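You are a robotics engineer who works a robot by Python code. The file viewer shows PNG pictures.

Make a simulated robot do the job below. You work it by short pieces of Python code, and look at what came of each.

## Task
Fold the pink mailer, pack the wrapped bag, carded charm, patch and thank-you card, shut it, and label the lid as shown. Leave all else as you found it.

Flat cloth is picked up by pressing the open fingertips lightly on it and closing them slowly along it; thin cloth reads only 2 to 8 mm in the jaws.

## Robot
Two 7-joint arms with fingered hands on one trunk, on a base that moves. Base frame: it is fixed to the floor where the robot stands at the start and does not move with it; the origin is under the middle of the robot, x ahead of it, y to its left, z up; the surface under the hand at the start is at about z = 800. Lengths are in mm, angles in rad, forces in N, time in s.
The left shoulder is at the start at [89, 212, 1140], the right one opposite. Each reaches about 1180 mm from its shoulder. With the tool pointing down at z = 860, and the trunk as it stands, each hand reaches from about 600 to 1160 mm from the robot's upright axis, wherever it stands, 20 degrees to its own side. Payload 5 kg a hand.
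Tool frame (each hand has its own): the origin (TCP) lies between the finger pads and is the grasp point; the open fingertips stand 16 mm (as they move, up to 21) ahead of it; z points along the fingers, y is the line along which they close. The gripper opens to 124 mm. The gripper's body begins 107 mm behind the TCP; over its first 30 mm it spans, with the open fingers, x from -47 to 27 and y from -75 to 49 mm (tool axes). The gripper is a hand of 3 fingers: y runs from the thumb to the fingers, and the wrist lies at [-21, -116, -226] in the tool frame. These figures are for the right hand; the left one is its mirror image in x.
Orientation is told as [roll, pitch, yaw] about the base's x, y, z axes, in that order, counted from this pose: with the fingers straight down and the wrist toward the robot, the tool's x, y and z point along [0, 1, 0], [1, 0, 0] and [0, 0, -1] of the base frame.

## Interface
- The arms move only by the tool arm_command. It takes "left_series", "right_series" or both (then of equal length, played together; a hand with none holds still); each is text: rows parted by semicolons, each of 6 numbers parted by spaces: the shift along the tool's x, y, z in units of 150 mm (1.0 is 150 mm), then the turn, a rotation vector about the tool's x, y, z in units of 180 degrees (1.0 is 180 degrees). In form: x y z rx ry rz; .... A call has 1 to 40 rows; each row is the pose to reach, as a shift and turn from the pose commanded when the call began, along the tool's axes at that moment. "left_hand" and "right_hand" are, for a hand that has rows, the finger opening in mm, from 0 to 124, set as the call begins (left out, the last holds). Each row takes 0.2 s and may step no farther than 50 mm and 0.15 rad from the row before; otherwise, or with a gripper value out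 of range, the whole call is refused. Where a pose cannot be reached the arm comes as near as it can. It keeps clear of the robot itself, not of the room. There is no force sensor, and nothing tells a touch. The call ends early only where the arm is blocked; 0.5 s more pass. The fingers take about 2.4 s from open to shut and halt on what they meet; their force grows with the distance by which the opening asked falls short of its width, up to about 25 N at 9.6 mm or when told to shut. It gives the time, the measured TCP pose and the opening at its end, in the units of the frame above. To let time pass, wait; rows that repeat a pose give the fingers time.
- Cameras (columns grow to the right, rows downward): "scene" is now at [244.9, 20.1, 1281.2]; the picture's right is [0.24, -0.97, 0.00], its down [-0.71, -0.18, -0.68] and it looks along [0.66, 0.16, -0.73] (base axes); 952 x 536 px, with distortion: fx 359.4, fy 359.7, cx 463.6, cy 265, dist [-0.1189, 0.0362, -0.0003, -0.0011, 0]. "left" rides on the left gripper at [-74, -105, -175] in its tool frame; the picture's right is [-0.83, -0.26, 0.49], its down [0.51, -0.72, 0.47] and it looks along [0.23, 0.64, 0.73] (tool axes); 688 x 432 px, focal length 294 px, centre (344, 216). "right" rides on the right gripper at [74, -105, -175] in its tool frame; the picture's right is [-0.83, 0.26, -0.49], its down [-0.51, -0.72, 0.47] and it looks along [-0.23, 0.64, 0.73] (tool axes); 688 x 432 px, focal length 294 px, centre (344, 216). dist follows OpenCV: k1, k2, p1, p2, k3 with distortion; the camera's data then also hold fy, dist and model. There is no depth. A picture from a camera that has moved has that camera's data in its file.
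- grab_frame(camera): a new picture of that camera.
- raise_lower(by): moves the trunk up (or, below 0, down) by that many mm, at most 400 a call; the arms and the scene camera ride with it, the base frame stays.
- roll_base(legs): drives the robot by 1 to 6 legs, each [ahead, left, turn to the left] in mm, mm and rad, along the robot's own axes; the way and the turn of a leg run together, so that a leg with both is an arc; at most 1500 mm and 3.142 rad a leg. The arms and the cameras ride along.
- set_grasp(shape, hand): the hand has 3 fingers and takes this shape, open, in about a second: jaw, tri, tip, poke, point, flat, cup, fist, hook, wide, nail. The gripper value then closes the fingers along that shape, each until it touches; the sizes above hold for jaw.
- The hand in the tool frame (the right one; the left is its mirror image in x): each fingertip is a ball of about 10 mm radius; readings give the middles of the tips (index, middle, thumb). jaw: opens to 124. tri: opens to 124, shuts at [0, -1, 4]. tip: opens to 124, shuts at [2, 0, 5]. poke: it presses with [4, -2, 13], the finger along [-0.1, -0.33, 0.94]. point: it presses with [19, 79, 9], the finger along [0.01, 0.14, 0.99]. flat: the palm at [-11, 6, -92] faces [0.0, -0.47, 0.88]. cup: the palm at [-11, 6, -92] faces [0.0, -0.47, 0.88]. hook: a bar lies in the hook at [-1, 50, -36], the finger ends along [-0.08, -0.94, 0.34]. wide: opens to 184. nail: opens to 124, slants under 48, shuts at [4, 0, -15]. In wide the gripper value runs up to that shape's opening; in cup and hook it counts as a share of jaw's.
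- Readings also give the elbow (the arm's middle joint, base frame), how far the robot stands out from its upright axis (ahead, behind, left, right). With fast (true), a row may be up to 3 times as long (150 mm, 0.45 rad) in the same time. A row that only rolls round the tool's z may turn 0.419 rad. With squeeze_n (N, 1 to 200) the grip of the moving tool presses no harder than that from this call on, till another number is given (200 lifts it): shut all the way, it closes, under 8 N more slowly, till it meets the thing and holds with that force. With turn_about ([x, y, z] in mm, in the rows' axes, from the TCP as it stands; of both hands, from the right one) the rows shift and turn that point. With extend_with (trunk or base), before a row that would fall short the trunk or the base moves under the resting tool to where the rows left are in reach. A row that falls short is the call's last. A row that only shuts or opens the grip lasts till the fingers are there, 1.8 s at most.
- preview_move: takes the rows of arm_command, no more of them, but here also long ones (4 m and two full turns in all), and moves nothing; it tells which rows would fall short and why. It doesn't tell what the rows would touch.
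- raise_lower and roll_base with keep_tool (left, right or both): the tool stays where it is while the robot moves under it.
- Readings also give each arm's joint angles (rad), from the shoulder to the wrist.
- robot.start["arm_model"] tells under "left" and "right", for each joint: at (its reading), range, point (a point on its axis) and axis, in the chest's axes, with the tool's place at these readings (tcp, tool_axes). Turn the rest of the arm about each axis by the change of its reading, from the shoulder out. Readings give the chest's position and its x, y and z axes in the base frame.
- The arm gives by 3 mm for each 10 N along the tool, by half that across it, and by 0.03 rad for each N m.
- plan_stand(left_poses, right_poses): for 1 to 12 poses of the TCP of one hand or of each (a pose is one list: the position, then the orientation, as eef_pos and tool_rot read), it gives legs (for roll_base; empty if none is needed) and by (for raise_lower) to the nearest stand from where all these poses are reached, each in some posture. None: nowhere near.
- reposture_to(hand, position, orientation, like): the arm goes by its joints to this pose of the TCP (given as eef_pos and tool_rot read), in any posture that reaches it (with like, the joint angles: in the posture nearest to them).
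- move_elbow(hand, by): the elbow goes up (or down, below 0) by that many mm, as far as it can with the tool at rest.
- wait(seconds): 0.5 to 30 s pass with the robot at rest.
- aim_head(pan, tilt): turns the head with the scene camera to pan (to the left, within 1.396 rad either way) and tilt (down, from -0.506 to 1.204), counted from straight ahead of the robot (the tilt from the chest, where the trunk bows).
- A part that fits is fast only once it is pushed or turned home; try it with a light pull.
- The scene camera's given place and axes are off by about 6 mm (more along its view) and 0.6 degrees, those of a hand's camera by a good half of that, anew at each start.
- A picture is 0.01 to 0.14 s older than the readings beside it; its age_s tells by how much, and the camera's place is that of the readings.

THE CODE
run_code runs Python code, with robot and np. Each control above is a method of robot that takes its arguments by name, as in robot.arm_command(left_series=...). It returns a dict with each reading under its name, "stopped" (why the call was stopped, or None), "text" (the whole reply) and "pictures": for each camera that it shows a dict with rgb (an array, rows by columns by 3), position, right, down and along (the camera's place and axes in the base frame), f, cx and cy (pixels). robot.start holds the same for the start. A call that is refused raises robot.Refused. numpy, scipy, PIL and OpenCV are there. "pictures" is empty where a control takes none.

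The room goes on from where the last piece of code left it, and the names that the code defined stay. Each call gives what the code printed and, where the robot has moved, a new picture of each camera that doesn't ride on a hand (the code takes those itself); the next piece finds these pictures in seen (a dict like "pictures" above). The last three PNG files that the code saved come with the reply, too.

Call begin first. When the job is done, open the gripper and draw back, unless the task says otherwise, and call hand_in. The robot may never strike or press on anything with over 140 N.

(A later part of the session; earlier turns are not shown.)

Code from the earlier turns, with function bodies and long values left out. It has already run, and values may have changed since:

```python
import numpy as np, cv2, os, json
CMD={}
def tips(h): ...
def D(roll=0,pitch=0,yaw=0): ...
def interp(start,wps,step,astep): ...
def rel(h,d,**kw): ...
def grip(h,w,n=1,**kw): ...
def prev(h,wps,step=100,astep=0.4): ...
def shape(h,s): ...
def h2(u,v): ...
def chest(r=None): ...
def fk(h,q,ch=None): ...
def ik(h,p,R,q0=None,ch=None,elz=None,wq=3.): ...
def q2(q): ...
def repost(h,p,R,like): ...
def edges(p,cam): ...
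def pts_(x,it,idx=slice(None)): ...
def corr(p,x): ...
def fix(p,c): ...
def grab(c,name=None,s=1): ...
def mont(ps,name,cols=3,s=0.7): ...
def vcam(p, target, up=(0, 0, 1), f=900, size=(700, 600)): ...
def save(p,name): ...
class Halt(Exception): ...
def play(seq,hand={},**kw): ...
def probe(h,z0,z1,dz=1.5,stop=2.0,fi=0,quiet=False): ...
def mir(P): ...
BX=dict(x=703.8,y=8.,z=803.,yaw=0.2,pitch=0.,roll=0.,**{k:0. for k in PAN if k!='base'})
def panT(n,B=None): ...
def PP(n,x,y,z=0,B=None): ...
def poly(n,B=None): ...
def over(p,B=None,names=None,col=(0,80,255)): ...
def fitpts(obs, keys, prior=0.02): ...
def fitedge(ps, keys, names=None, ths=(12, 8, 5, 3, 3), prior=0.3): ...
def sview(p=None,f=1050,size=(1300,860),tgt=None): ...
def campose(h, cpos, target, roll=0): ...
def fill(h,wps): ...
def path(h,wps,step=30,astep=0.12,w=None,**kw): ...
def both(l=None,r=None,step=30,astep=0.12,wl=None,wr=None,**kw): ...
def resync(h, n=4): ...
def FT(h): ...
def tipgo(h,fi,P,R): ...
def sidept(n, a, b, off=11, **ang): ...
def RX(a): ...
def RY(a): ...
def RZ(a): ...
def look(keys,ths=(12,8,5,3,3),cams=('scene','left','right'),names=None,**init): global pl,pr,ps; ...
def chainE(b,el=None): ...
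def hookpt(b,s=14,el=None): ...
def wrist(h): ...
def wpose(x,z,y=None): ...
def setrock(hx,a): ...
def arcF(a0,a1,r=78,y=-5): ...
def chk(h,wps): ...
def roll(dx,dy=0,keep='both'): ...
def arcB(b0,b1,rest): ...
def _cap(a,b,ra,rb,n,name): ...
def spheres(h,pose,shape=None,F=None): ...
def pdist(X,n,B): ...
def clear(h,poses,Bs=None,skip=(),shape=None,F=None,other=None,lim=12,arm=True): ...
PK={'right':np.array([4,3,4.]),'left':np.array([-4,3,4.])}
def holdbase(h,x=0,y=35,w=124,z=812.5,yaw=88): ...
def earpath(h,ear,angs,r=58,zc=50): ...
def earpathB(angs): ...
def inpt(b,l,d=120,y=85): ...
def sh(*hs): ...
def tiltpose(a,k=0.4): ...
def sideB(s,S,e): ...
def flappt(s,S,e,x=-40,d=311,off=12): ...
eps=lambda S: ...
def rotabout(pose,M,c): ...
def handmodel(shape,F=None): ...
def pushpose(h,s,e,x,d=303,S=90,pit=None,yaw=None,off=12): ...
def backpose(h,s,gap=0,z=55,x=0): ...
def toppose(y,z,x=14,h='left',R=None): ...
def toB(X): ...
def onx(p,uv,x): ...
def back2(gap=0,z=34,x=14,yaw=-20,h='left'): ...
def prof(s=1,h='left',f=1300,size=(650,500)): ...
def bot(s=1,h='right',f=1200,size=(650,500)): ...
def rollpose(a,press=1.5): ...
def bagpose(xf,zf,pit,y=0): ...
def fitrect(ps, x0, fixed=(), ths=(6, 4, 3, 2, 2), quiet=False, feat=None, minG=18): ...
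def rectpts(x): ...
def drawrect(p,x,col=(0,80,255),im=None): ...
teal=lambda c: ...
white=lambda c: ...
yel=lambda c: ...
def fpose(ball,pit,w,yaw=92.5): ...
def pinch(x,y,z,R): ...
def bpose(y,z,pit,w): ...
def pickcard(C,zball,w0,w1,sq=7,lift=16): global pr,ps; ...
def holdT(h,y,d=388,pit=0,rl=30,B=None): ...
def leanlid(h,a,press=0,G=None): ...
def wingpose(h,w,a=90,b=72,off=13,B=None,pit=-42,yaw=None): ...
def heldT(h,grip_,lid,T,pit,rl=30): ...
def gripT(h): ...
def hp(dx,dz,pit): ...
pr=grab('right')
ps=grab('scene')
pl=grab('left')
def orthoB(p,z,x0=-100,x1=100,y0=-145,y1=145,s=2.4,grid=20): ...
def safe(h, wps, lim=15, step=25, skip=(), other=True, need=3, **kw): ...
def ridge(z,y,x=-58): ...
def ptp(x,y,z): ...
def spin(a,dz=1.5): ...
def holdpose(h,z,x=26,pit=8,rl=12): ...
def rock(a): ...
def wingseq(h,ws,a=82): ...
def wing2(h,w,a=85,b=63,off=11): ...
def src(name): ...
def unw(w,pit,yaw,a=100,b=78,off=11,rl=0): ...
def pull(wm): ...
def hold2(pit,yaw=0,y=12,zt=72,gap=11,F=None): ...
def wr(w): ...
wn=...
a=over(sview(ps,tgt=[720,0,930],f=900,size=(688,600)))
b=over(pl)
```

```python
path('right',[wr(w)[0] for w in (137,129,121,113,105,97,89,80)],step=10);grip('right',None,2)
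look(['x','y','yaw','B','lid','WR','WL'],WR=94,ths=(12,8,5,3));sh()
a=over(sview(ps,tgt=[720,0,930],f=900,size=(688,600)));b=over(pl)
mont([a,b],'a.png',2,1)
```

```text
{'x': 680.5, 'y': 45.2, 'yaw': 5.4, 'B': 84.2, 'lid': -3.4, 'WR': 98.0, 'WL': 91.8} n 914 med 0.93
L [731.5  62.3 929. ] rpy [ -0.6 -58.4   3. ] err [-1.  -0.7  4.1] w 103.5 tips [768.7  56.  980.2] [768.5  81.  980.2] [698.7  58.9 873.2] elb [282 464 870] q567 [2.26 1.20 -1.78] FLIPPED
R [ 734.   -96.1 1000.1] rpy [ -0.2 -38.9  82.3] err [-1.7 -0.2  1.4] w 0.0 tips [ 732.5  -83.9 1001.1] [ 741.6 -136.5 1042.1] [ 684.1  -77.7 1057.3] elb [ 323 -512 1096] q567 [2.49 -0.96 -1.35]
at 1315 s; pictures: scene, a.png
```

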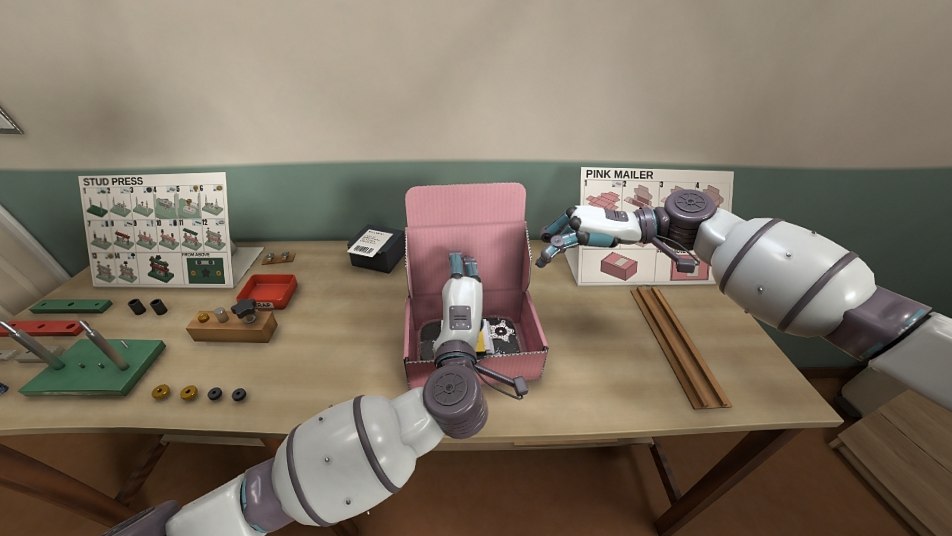

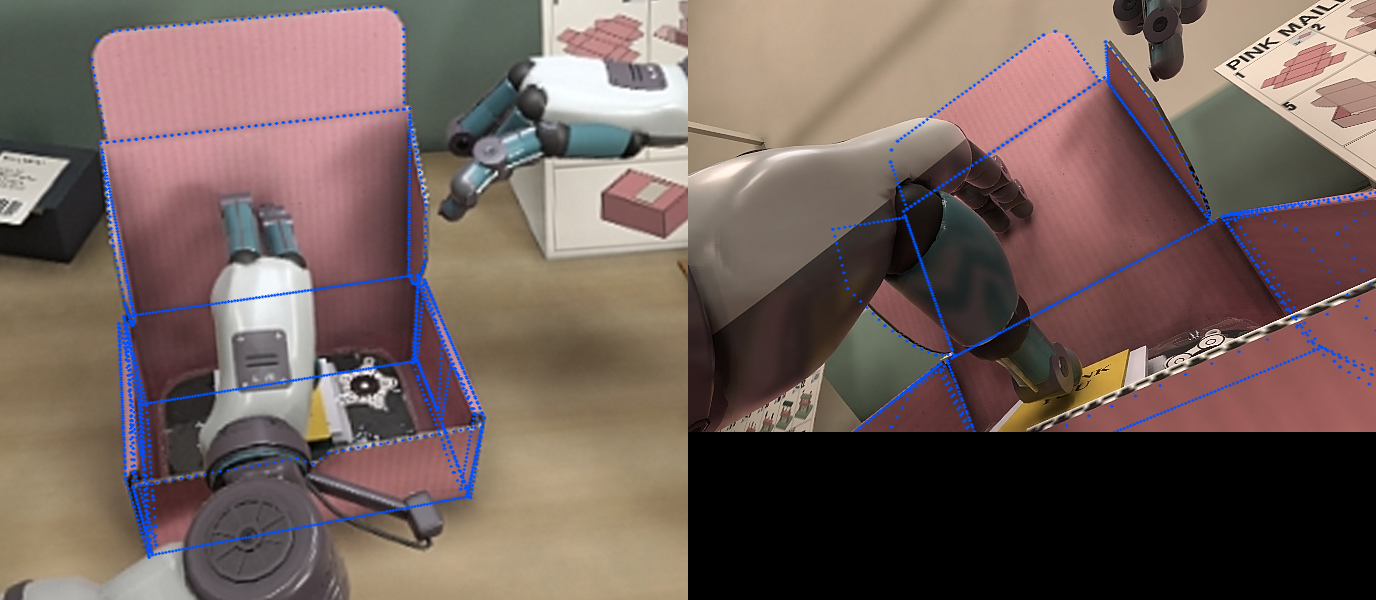

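```python
def unr(w,a=100,b=77,off=12,pit=-22,yaw=48):
    B=dict(BX,WR=w);R=D(0,pit,yaw+B['yaw'])
    return (PP('WR',175+a,-117-b,off,B)-R@PK['right'],R)
wps=[(CMD['right'][0]+np.array([-35,-10,15]),None),unr(98,108,115,-20),unr(98,105,113,15),unr(98,100,77,15)]
safe('right',wps,need=0,step=18);print(FT('right')[0])
path('right',[unr(95),unr(91),unr(88)],step=5);grip('right',None,1)
look(['WR'],WR=89,ths=(8,5,3))
path('right',[unr(95),unr(102)],step=6)
look(['x','y','yaw','B','lid','WR','WL'],WR=92,ths=(8,5,3));sh()
a=over(sview(ps,tgt=[720,0,930],f=900,size=(688,600)));b=over(pl)
mont([a,b],'a.png',2,1)
```

```text
right clear: i0/WR 2@14, i1/WR 10@14, t0/WR 12@14, m0/WR 13@14 of 15
[ 3.8 12.3  7.2]
{'WR': 94.1} n 818 med 0.9
{'x': 680.3, 'y': 44.9, 'yaw': 5.5, 'B': 84.4, 'lid': -3.9, 'WR': 92.1, 'WL': 91.6} n 801 med 0.82
L [731.2  62.2 928.8] rpy [ -0.8 -58.4   3.2] err [-1.3 -0.8  3.9] w 103.1 tips [768.5  56.  980. ] [768.3  80.9 979.9] [697.8  58.2 874. ] elb [283 463 868] q567 [2.26 1.20 -1.78] FLIPPED
R [ 718.9  -46.8 1012.9] rpy [  0.1 -22.2  53.7] err [-1.9 -0.3  0.7] w 0.0 tips [ 724.2  -34.  1010.9] [ 714.6  -75.  1064.2] [ 693.6    5.1 1064.2] elb [ 323 -539 1194] q567 [1.52 -0.51 -0.07]
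at 1323 s; pictures: scene, a.png
```

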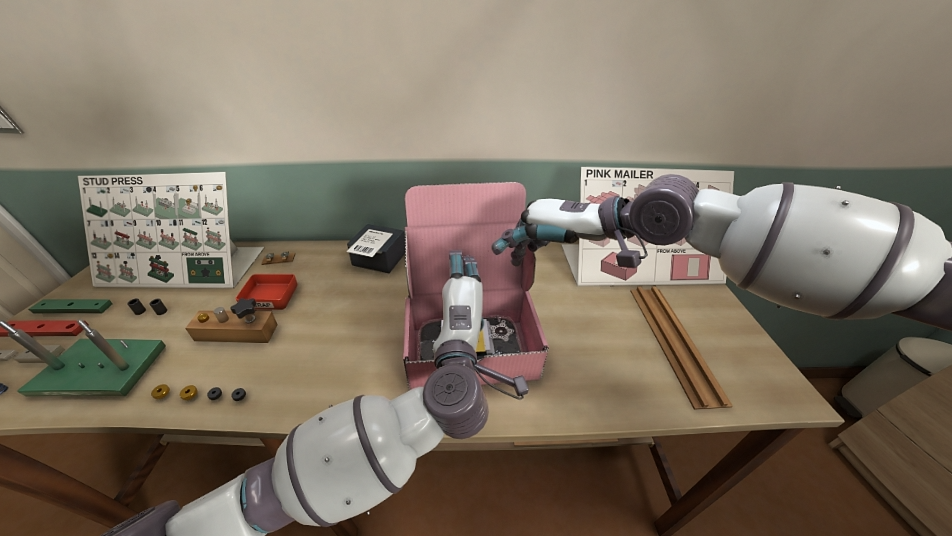

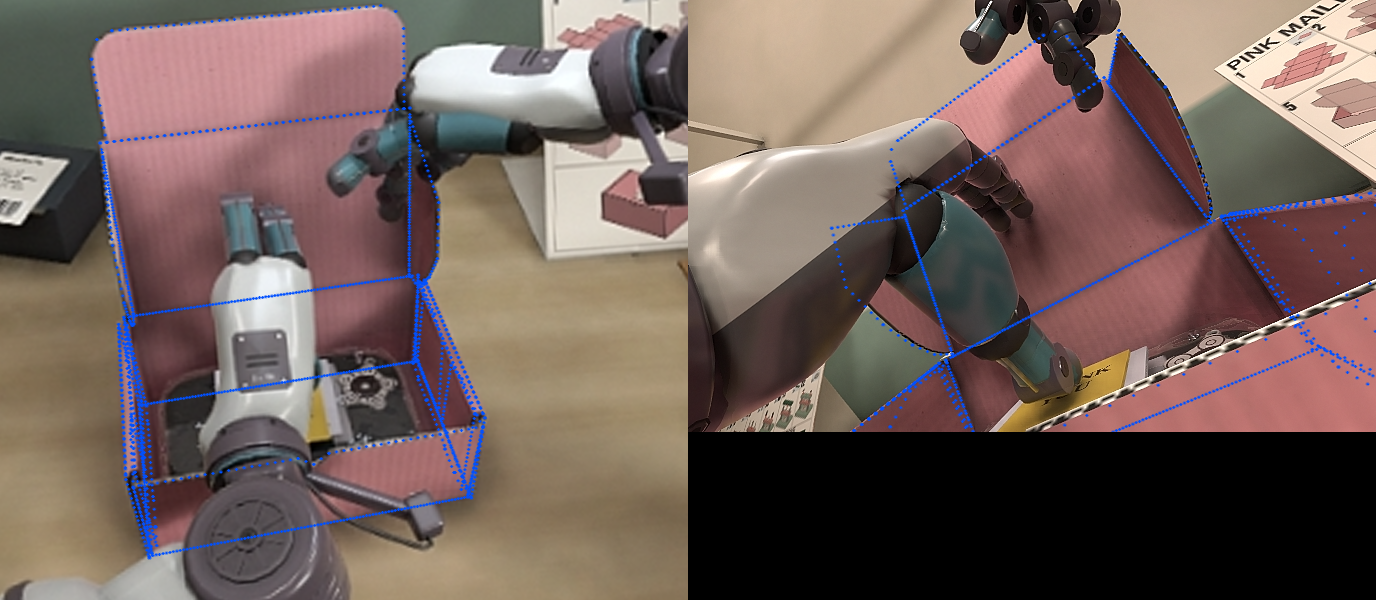

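```python
safe('right',[unr(100,108,120,18),(PP('base',-40,-110,290),D(0,-15,45))],need=0,step=20)
shape('right','jaw');grip('right',100,1,squeeze_n=200);shape('right','poke');resync('right',3);print(FT('right'))
def tp(th,d=66,y=-10,off=11.5,pit=None,yaw=20,B=None):
    B=dict(B or BX,T=th);R=D(0,np.interp(th,[0,50,100],[2,-12,-28]) if pit is None else pit,yaw+B['yaw'])
    return (PP('T',326.5+d,y,-off,B)-R@PK['right'],R),B
PB=[tp(t) for t in np.arange(0,106,7.5)]
clear('right',[x[0] for x in PB],[x[1] for x in PB],skip=[('i0','T')],other=CMD['left'],lim=25)
P0=PB[0][0];pre=[(P0[0]+[-110,-40,70],D(0,-8,30)),(P0[0]+[16,0,60],P0[1]),(P0[0]+[14,0,0],P0[1])]
clear('right',interp(CMD['right'],pre,12,.15),other=CMD['left'],lim=30);print(prev('right',pre+[x[0] for x in PB[::3]]))
for p in (pre[0],pre[1],P0,PB[-1][0]):
    q,e,pts=ik('right',*p);print(p[0],q,e,pts[3],pts[5])
```

```text
right clear: ok of 11
[[  3.7   2.1   3.7]
 [-13.   -4.  -55.5]
 [  8.7  -5.3 -48.7]]
right clear: i1/T 13@0, t0/T 15@0, m0/T 24@0 of 15
right clear: i0/T 12@27, t0/T 13@28, t1/T 24@28, i1/T 25@28 of 29
every row is in reach
right fingertips at the last pose, as now bent (base frame): [[680.0, 259.0, 1070.0], [670.0, 226.0, 1123.0], [658.0, 243.0, 1116.0]]
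[ 704.2    3.  1186. ] [ 2.2  0.8 -1.4  2.   1.3 -1.1  0.7] 0.03031470004837826 [ 394.  -477.2 1306.9] [ 588.4  -88.5 1393.2]
[ 830.2   43.  1176. ] [ 2.2  0.5 -1.5  1.5  1.4 -1.2  0.6] 0.04494858335927671 [ 470.5 -364.  1327.4] [ 742.   -22.7 1405.4]
[ 814.2   43.  1116. ] [ 2.2  0.6 -1.5  1.6  1.3 -1.2  0.6] 0.037096311196087896 [ 467.2 -379.1 1297.7] [ 726.   -22.7 1345.4]
[ 724.    33.8 1056. ] [ 1.7  0.8 -1.3  2.1  0.5 -1.   1. ] 0.08043155298222919 [ 379.3 -481.3 1140.3] [ 545.4  -75.1 1200.8]
at 1337 s; pictures: scene
```

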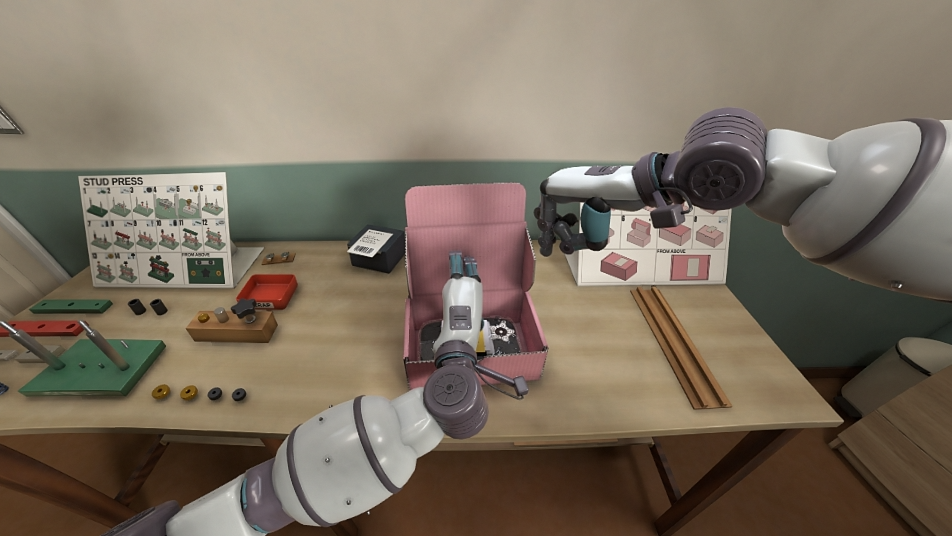

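```python
yT=8
P0=tp(0,y=yT)[0];pre=[(P0[0]+[-110,-40,70],D(0,-8,30)),(P0[0]+[16,0,60],P0[1]),(P0[0]+[14,0,0],P0[1])]
safe('right',pre,step=22);resync('right',2)
path('right',[tp(t,y=yT)[0] for t in np.arange(0,41,8)],step=8);grip('right',None,1);sh()
look(['x','y','yaw','B','lid','T'],T=38,ths=(15,8,5,3))
mont([over(sview(ps,tgt=[720,30,950],f=900,size=(688,700))),over(pl),over(pr)],'a.png',3,1)
```

```text
right clear: i0/T 12@28, t0/T 13@29 of 30
L [728.6  61.3 929.9] rpy [ -0.6 -59.4   3.1] err [-3.8 -1.7  5. ] w 102.4 tips [764.7  53.9 980.3] [764.1  77.9 980.8] [696.8  57.6 873.9] elb [283 462 868] q567 [2.24 1.20 -1.77] FLIPPED
R [ 766.8   55.5 1116.8] rpy [-0.3 -9.3 25.1] err [ 0.6 -0.7  1.9] w 0.0 tips [ 764.9   60.2 1113.2] [ 760.4   38.5 1171. ] [ 751.3   57.3 1165.2] elb [ 443 -419 1274] q567 [1.06 -1.10 0.87] 
{'x': 682.6, 'y': 44.5, 'yaw': 4.8, 'B': 85.6, 'lid': -1.3, 'T': 27.6} n 581 med 1.04
at 1345 s; pictures: scene
```

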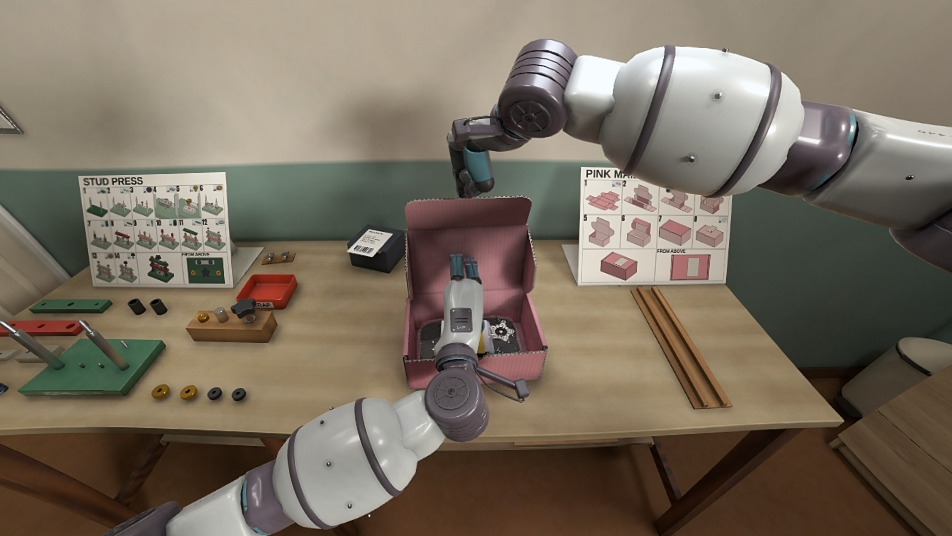

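View /tmp/a.png

```text
The path /tmp/a.png does not exist. Please provide a valid path.
```

```python
mont([over(sview(ps,tgt=[720,30,950],f=900,size=(688,640))),over(pl),over(pr)],'b.png',2,1)
```

```text
at 1345 s; pictures: b.png
```

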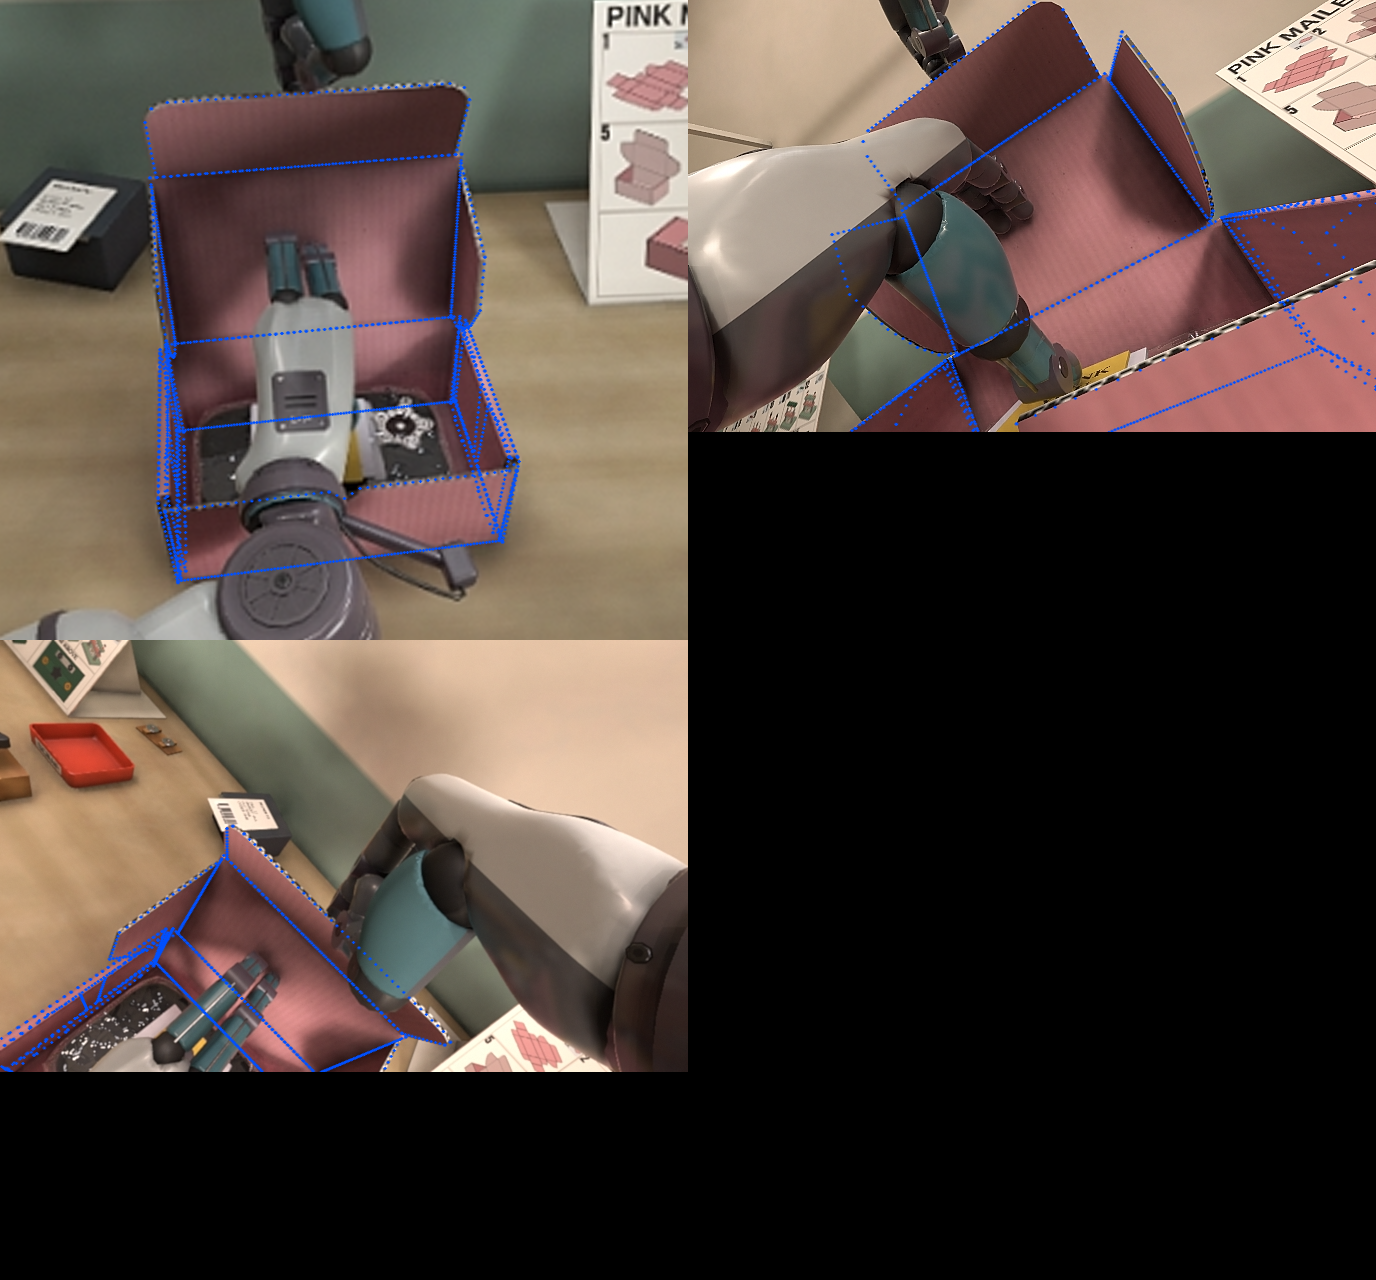

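```python
ims=[];x0=BX['x']
for tgt in (52,76):
    t0=BX['T']
    path('right',[tp(t,y=yT,d=63)[0] for t in np.linspace(t0+4,tgt,4)],step=8);grip('right',None,1);sh('left')
    look(['x','y','yaw','B','lid','T'],T=tgt-3,ths=(15,8,5,3))
    ims+=[over(sview(ps,tgt=[720,30,950],f=750,size=(688,500))),over(pl)]
    if abs(BX['x']-x0)>6: break
mont(ims,'a.png',2,1)
```

```text
L [729.4  59.5 930. ] rpy [ -0.2 -59.4   2.9] err [-3.1 -3.5  5.1] w 104.0 tips [765.7  51.8 982. ] [766.6  76.  983.2] [697.5  55.9 874. ] elb [280 462 874] q567 [2.24 1.20 -1.76] FLIPPED
{'x': 691.2, 'y': 46.2, 'yaw': 3.3, 'B': 86.7, 'lid': 0.9, 'T': 45.3} n 507 med 0.89
at 1348 s; pictures: scene, a.png
```

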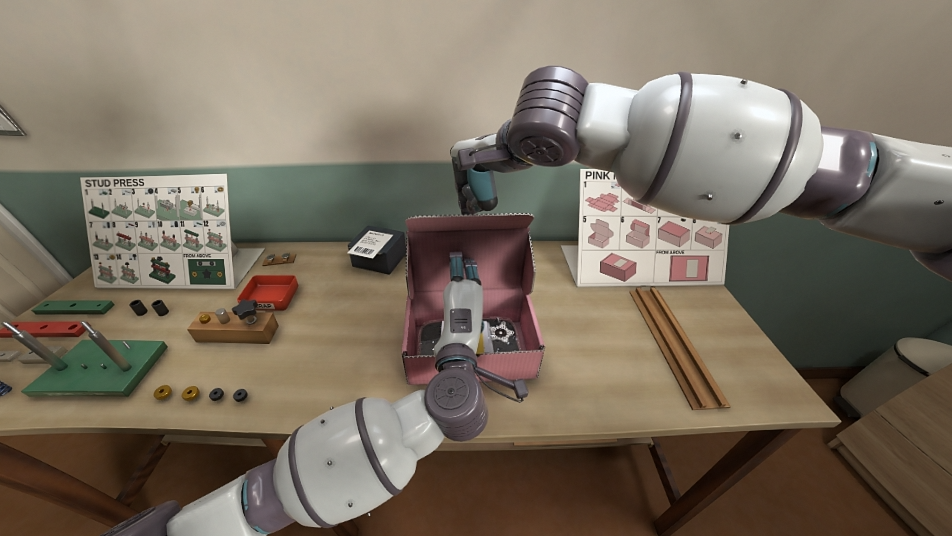

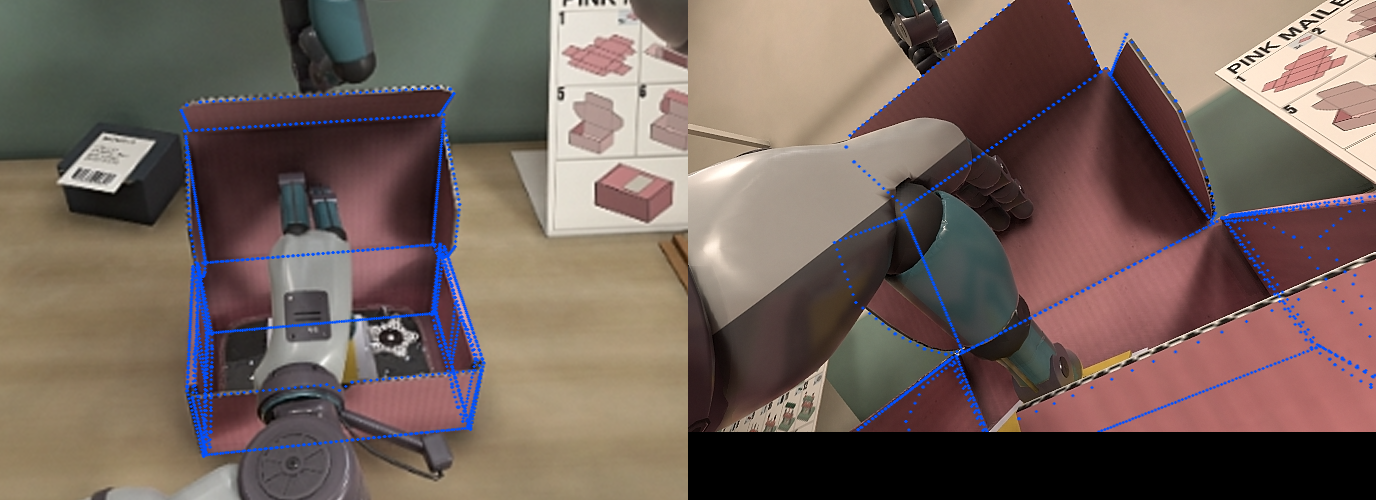

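```python
B0=dict(BX)
look(['x','y','yaw','pitch','z','B','lid','T','F'],ths=(8,5,3,3))
BX.update(B0)
rel('left',[0,0,-2.5],step=2.5);grip('left',None,1);sh()
look(['x','y','yaw','B','lid','T','F'],ths=(8,5,3,3))
mont([over(sview(ps,tgt=[720,30,920],f=950,size=(688,640))),over(pl),over(pr),vcam(pr,PP('base',40,120,100),f=900,size=(688,432))],'a.png',2,1)
```

```text
{'x': 688.9, 'y': 46.2, 'yaw': 3.0, 'pitch': 0.7, 'z': 804.2, 'B': 86.2, 'lid': 2.4, 'T': 45.5, 'F': 84.5} n 525 med 0.66
L [729.8  59.3 930.2] rpy [ -0.2 -59.3   2.8] err [-2.7 -3.7  7.8] w 104.2 tips [766.1  51.5 982.1] [766.1  76.4 982.5] [697.8  55.8 874.2] elb [280 462 874] q567 [2.24 1.19 -1.76] FLIPPED
R [ 742.4   52.4 1108.3] rpy [ -0.2 -12.7  24.3] err [0.2 0.  3. ] w 0.0 tips [ 742.2   56.5 1104.6] [ 733.    34.1 1161.6] [ 724.4   53.1 1155.9] elb [ 433 -439 1266] q567 [0.95 -1.08 0.97] 
{'x': 690.6, 'y': 46.4, 'yaw': 3.2, 'B': 85.9, 'lid': 1.8, 'T': 45.1, 'F': 86.6} n 522 med 0.71
at 1349 s; pictures: scene, a.png
```

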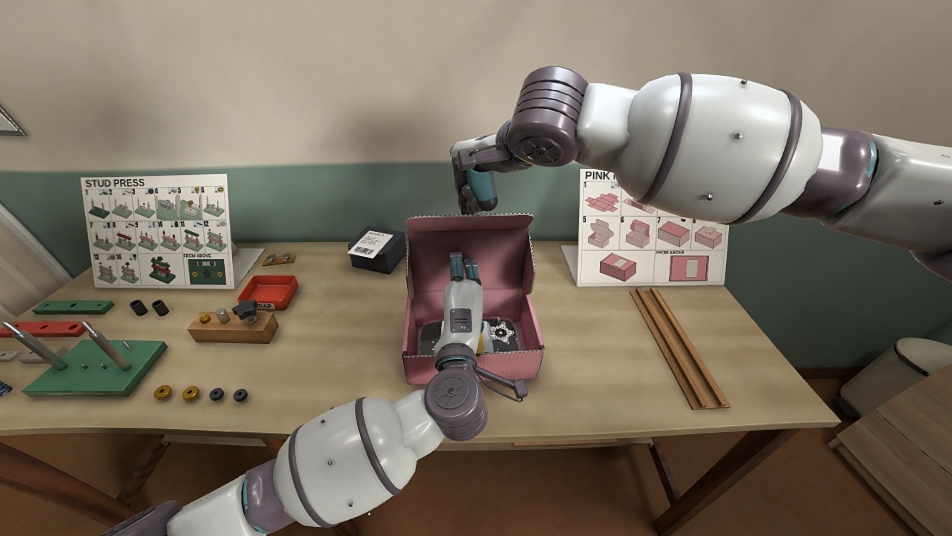

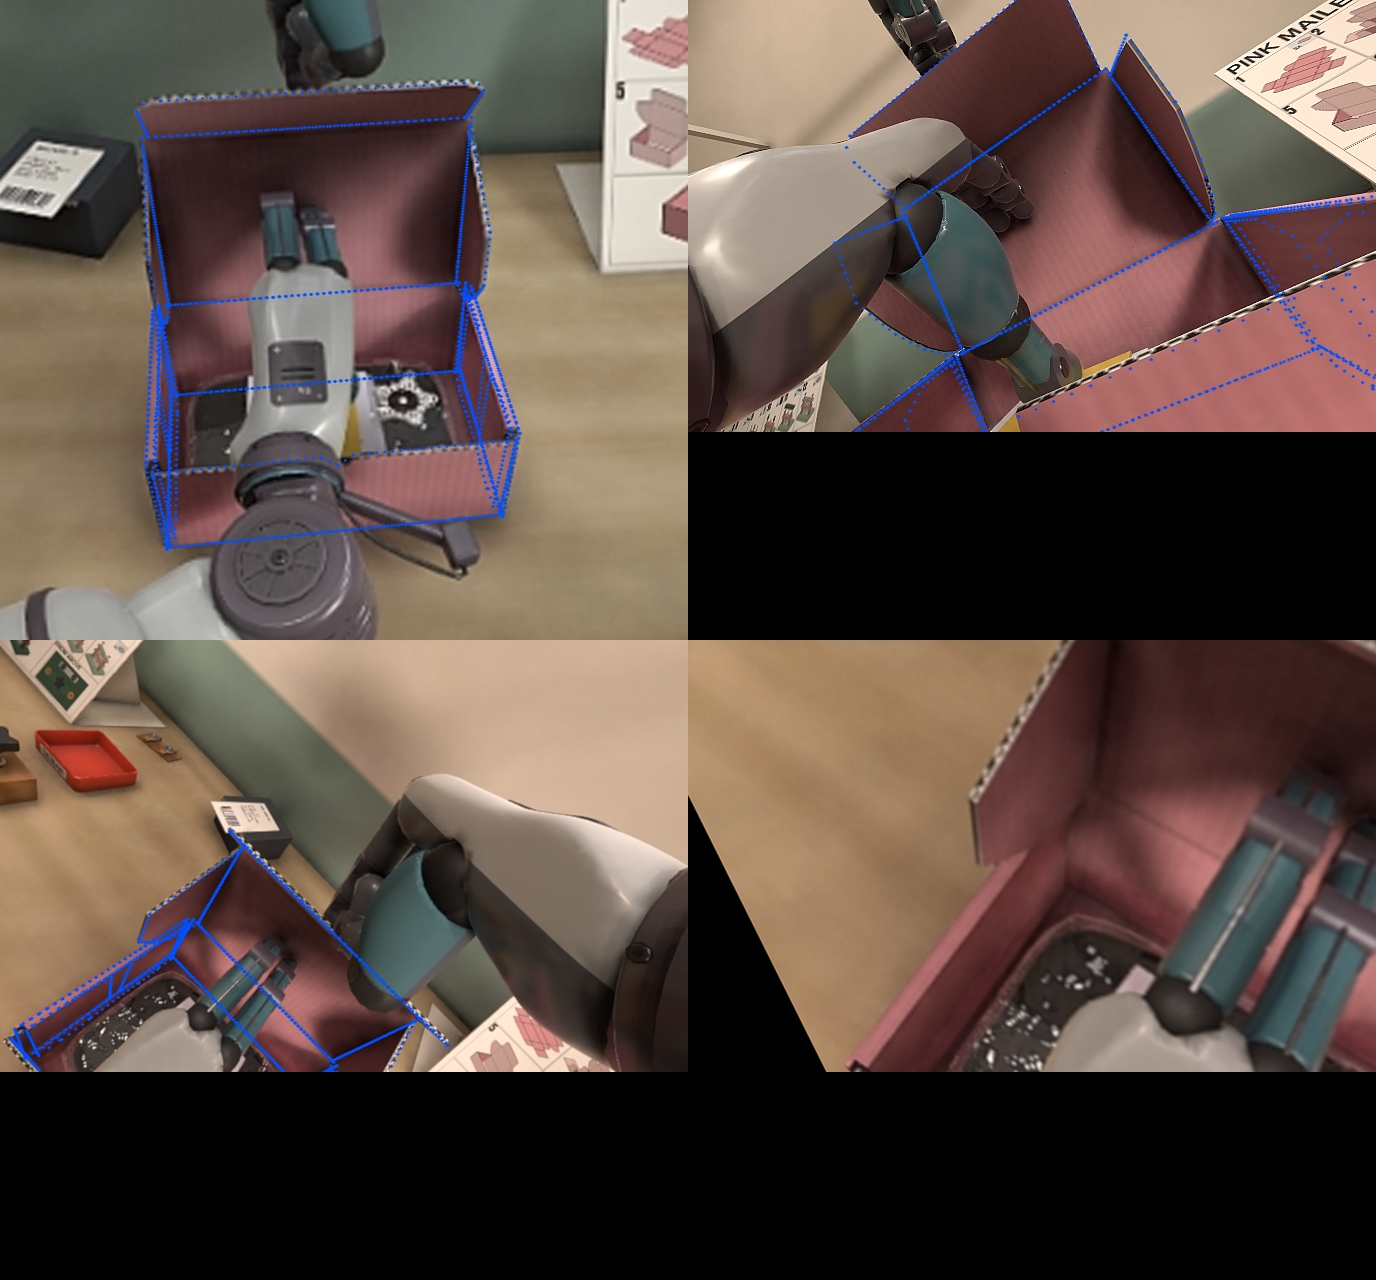

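```python
ims=[];x0=BX['x'];BX['F']=85.5
for tgt in (70,90):
    t0=BX['T'];Bq=dict(BX,lid=BX['lid']-1)
    path('right',[tp(t,y=yT,d=63,B=Bq)[0] for t in np.linspace(t0+7,tgt,4)],step=8);grip('right',None,1);sh()
    look(['x','y','yaw','B','lid','T'],T=tgt-4,ths=(15,8,5,3))
    ims+=[over(sview(ps,tgt=[720,30,950],f=750,size=(688,500))),over(pl)]
    if abs(BX['x']-x0)>6: break
mont(ims,'a.png',2,1)
```

```text
L [730.1  60.  930.1] rpy [ -0.7 -59.2   2.9] err [-2.4 -3.   7.7] w 103.1 tips [766.6  53.3 980.9] [766.7  77.5 981.5] [698.1  56.4 874.2] elb [286 463 877] q567 [2.24 1.19 -1.76] FLIPPED
R [ 729.1   50.5 1091.4] rpy [ -0.4 -18.6  22.8] err [ 1.4 -0.8  2.3] w 0.0 tips [ 729.4   54.7 1087.9] [ 714.1   30.5 1142.8] [ 707.8   50.8 1137.9] elb [ 419 -455 1244] q567 [0.75 -1.08 1.10] 
{'x': 691.1, 'y': 46.7, 'yaw': 3.4, 'B': 86.2, 'lid': 0.6, 'T': 62.5} n 628 med 0.75
L [731.4  61.3 928. ] rpy [ -0.9 -58.4   3.3] err [-1.1 -1.7  5.6] w 102.8 tips [768.   54.6 978.4] [766.4  79.9 978.4] [700.2  58.4 872.2] elb [284 461 871] q567 [2.26 1.20 -1.77] FLIPPED
R [ 720.1   51.4 1072.5] rpy [ -0.3 -24.7  23.3] err [-1.   0.2  3.4] w 0.0 tips [ 720.4   56.6 1069.5] [ 700.5   29.1 1121.3] [ 692.3   48.9 1116.1] elb [ 408 -468 1216] q567 [0.55 -1.03 1.20] 
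{'x': 691.7, 'y': 46.5, 'yaw': 3.4, 'B': 87.1, 'lid': -0.4, 'T': 84.7} n 617 med 0.75
at 1353 s; pictures: scene, a.png
```

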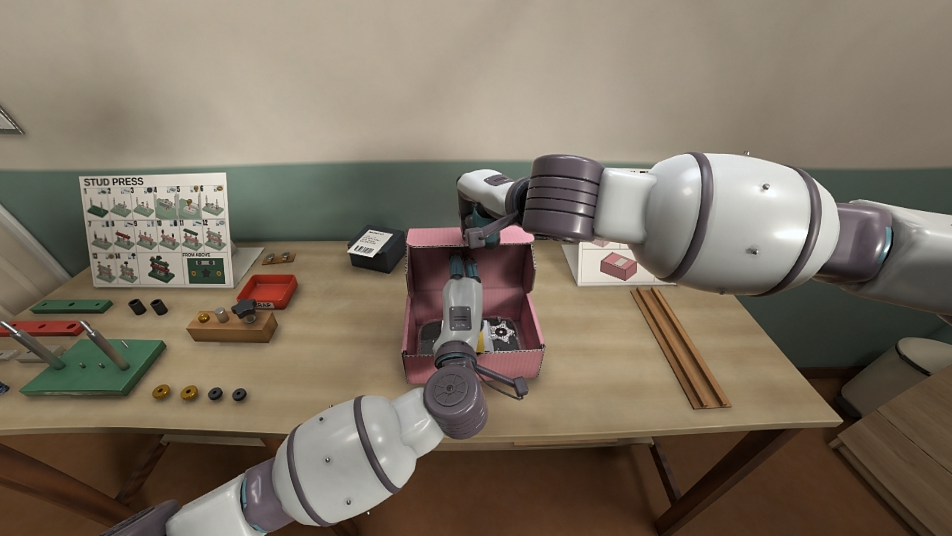

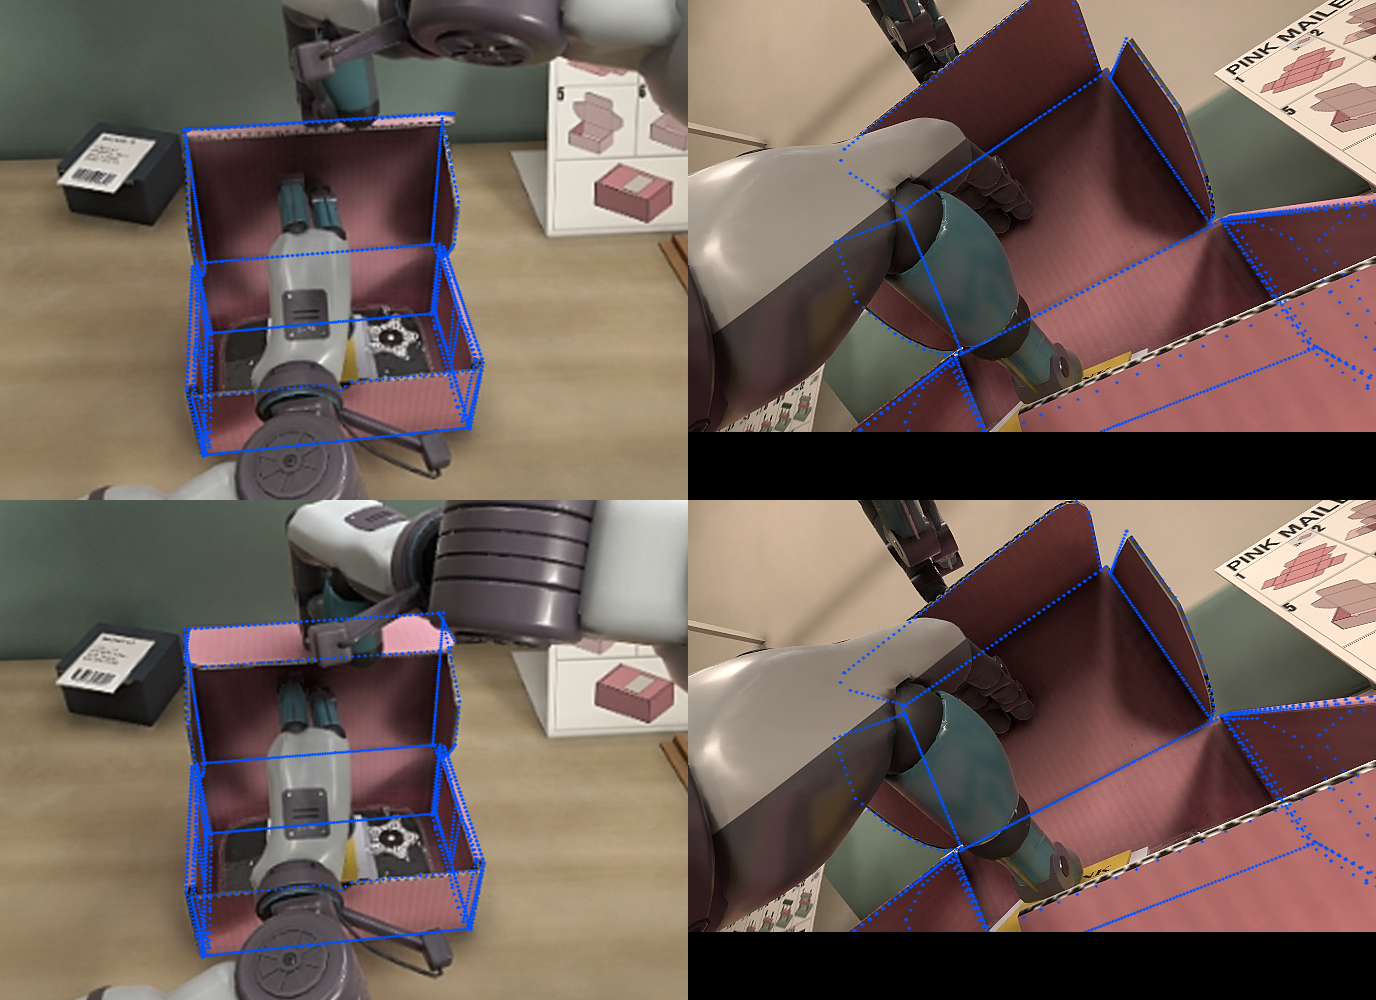

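```python
ims=[]
path('right',[tp(t,y=yT,d=63)[0] for t in (95,100,104)],step=8);grip('right',None,2)
look(['x','y','yaw','B','lid','T'],T=100,ths=(12,8,5,3));ims+=[over(sview(ps,tgt=[720,30,950],f=750,size=(688,500))),over(pl)]
path('right',[tp(t,y=yT,d=63)[0] for t in (96,88,80,72,64,56,48)],step=8);grip('right',None,2)
look(['x','y','yaw','B','lid','T'],T=62,ths=(15,8,5,3));ims+=[over(sview(ps,tgt=[720,30,950],f=750,size=(688,500))),over(pl)]
sh();mont(ims,'a.png',2,1)
```

```text
{'x': 691.7, 'y': 46.5, 'yaw': 3.4, 'B': 86.4, 'lid': -0.3, 'T': 99.8} n 605 med 0.77
{'x': 691.8, 'y': 47.0, 'yaw': 3.3, 'B': 85.9, 'lid': -0.9, 'T': 64.3} n 659 med 0.73
L [732.5  60.5 927.5] rpy [ -1.  -58.2   3.3] err [ 0.  -2.5  5.1] w 102.8 tips [769.   54.1 977.3] [767.7  79.1 977.7] [700.2  56.4 872.3] elb [286 463 871] q567 [2.27 1.20 -1.78] FLIPPED
R [ 748.8   52.9 1108. ] rpy [ -0.3 -11.4  23.4] err [1.2 0.  0.7] w 0.0 tips [ 748.5   57.1 1104.8] [ 740.2   35.3 1161.7] [ 732.7   54.8 1155.4] elb [ 434 -433 1272] q567 [0.98 -1.10 0.97]
at 1361 s; pictures: scene, a.png
```

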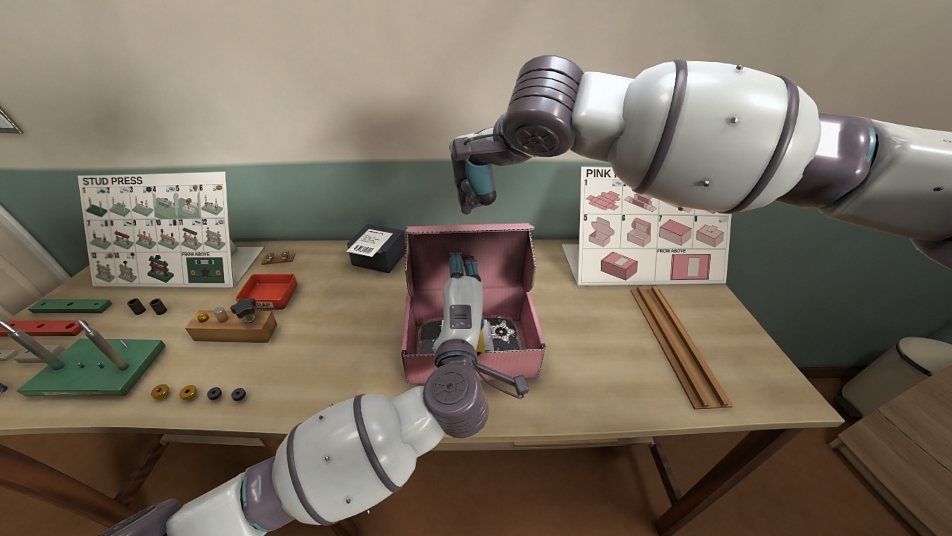

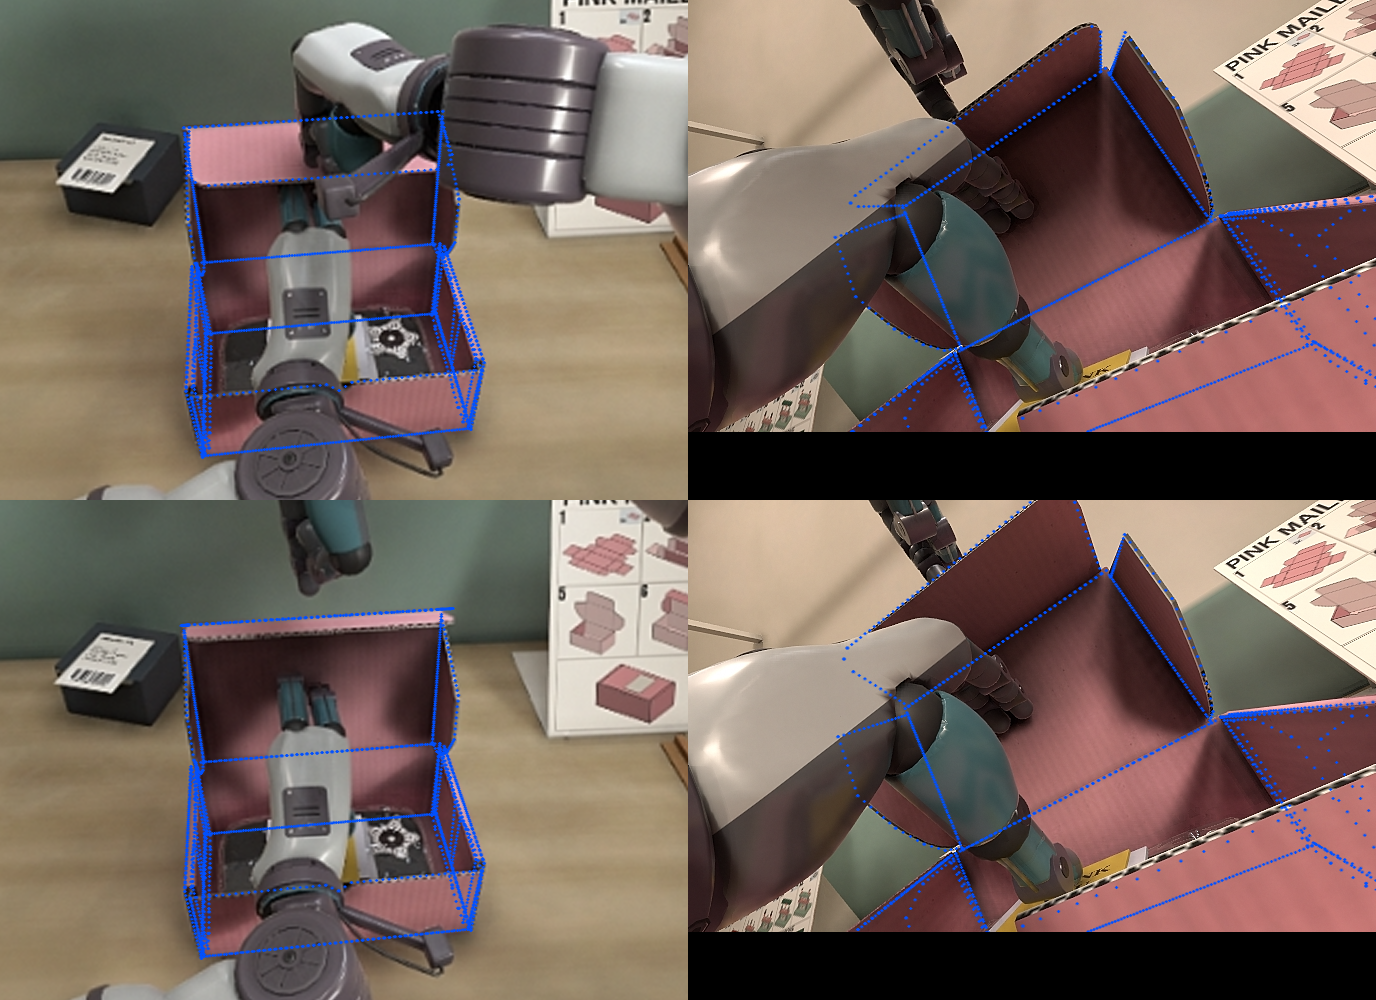

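```python
ex=RZ(BX['yaw'])[:,0]
G=CMD['left']
path('left',[(G[0]+[0,0,10]-2*ex,None),(G[0]+[0,0,20]-8*ex,None)],step=5)
safe('left',[(G[0]+[0,0,58]-55*ex,None),(G[0]+[0,30,75]-140*ex,D(0,-50,-8))],need=0,step=18)
safe('right',[(CMD['right'][0]+[-30,-60,25],None),(PP('base',-40,-170,260),D(0,-15,40))],step=22)
resync('left',2);resync('right',2)
look(['x','y','yaw','B','F','lid','T','WL','WR'],ths=(8,5,3,3));sh()
mont([over(sview(ps,tgt=[720,30,920],f=950,size=(688,640))),orthoB(ps,45),over(pl),over(pr)],'a.png',2,1)
```

```text
left clear: t0/F 14@7 of 14
right clear: ok of 19
{'x': 691.0, 'y': 46.3, 'yaw': 3.2, 'B': 86.9, 'F': 85.3, 'lid': -3.1, 'T': 67.5, 'WL': 91.8, 'WR': 91.9} n 1274 med 0.6
L [594.6  82.8 997. ] rpy [  0.1 -50.1  -7.7] err [ 0.1  0.  -0. ] w 105.4 tips [ 637.2   68.8 1041.7] [ 639.2   93.5 1041.8] [557.2  88.  945.2] elb [252 543 905] q567 [2.57 1.30 -2.00] FLIPPED
R [ 663.5 -127.3 1065. ] rpy [ -0.5 -14.9  39.6] err [0. 0. 0.] w 0.0 tips [ 662.2 -123.2 1061.9] [ 657.5 -148.5 1117.7] [ 645.2 -131.7 1111.4] elb [ 252 -584 1241] q567 [1.28 -0.73 0.37]
at 1370 s; pictures: scene, a.png
```

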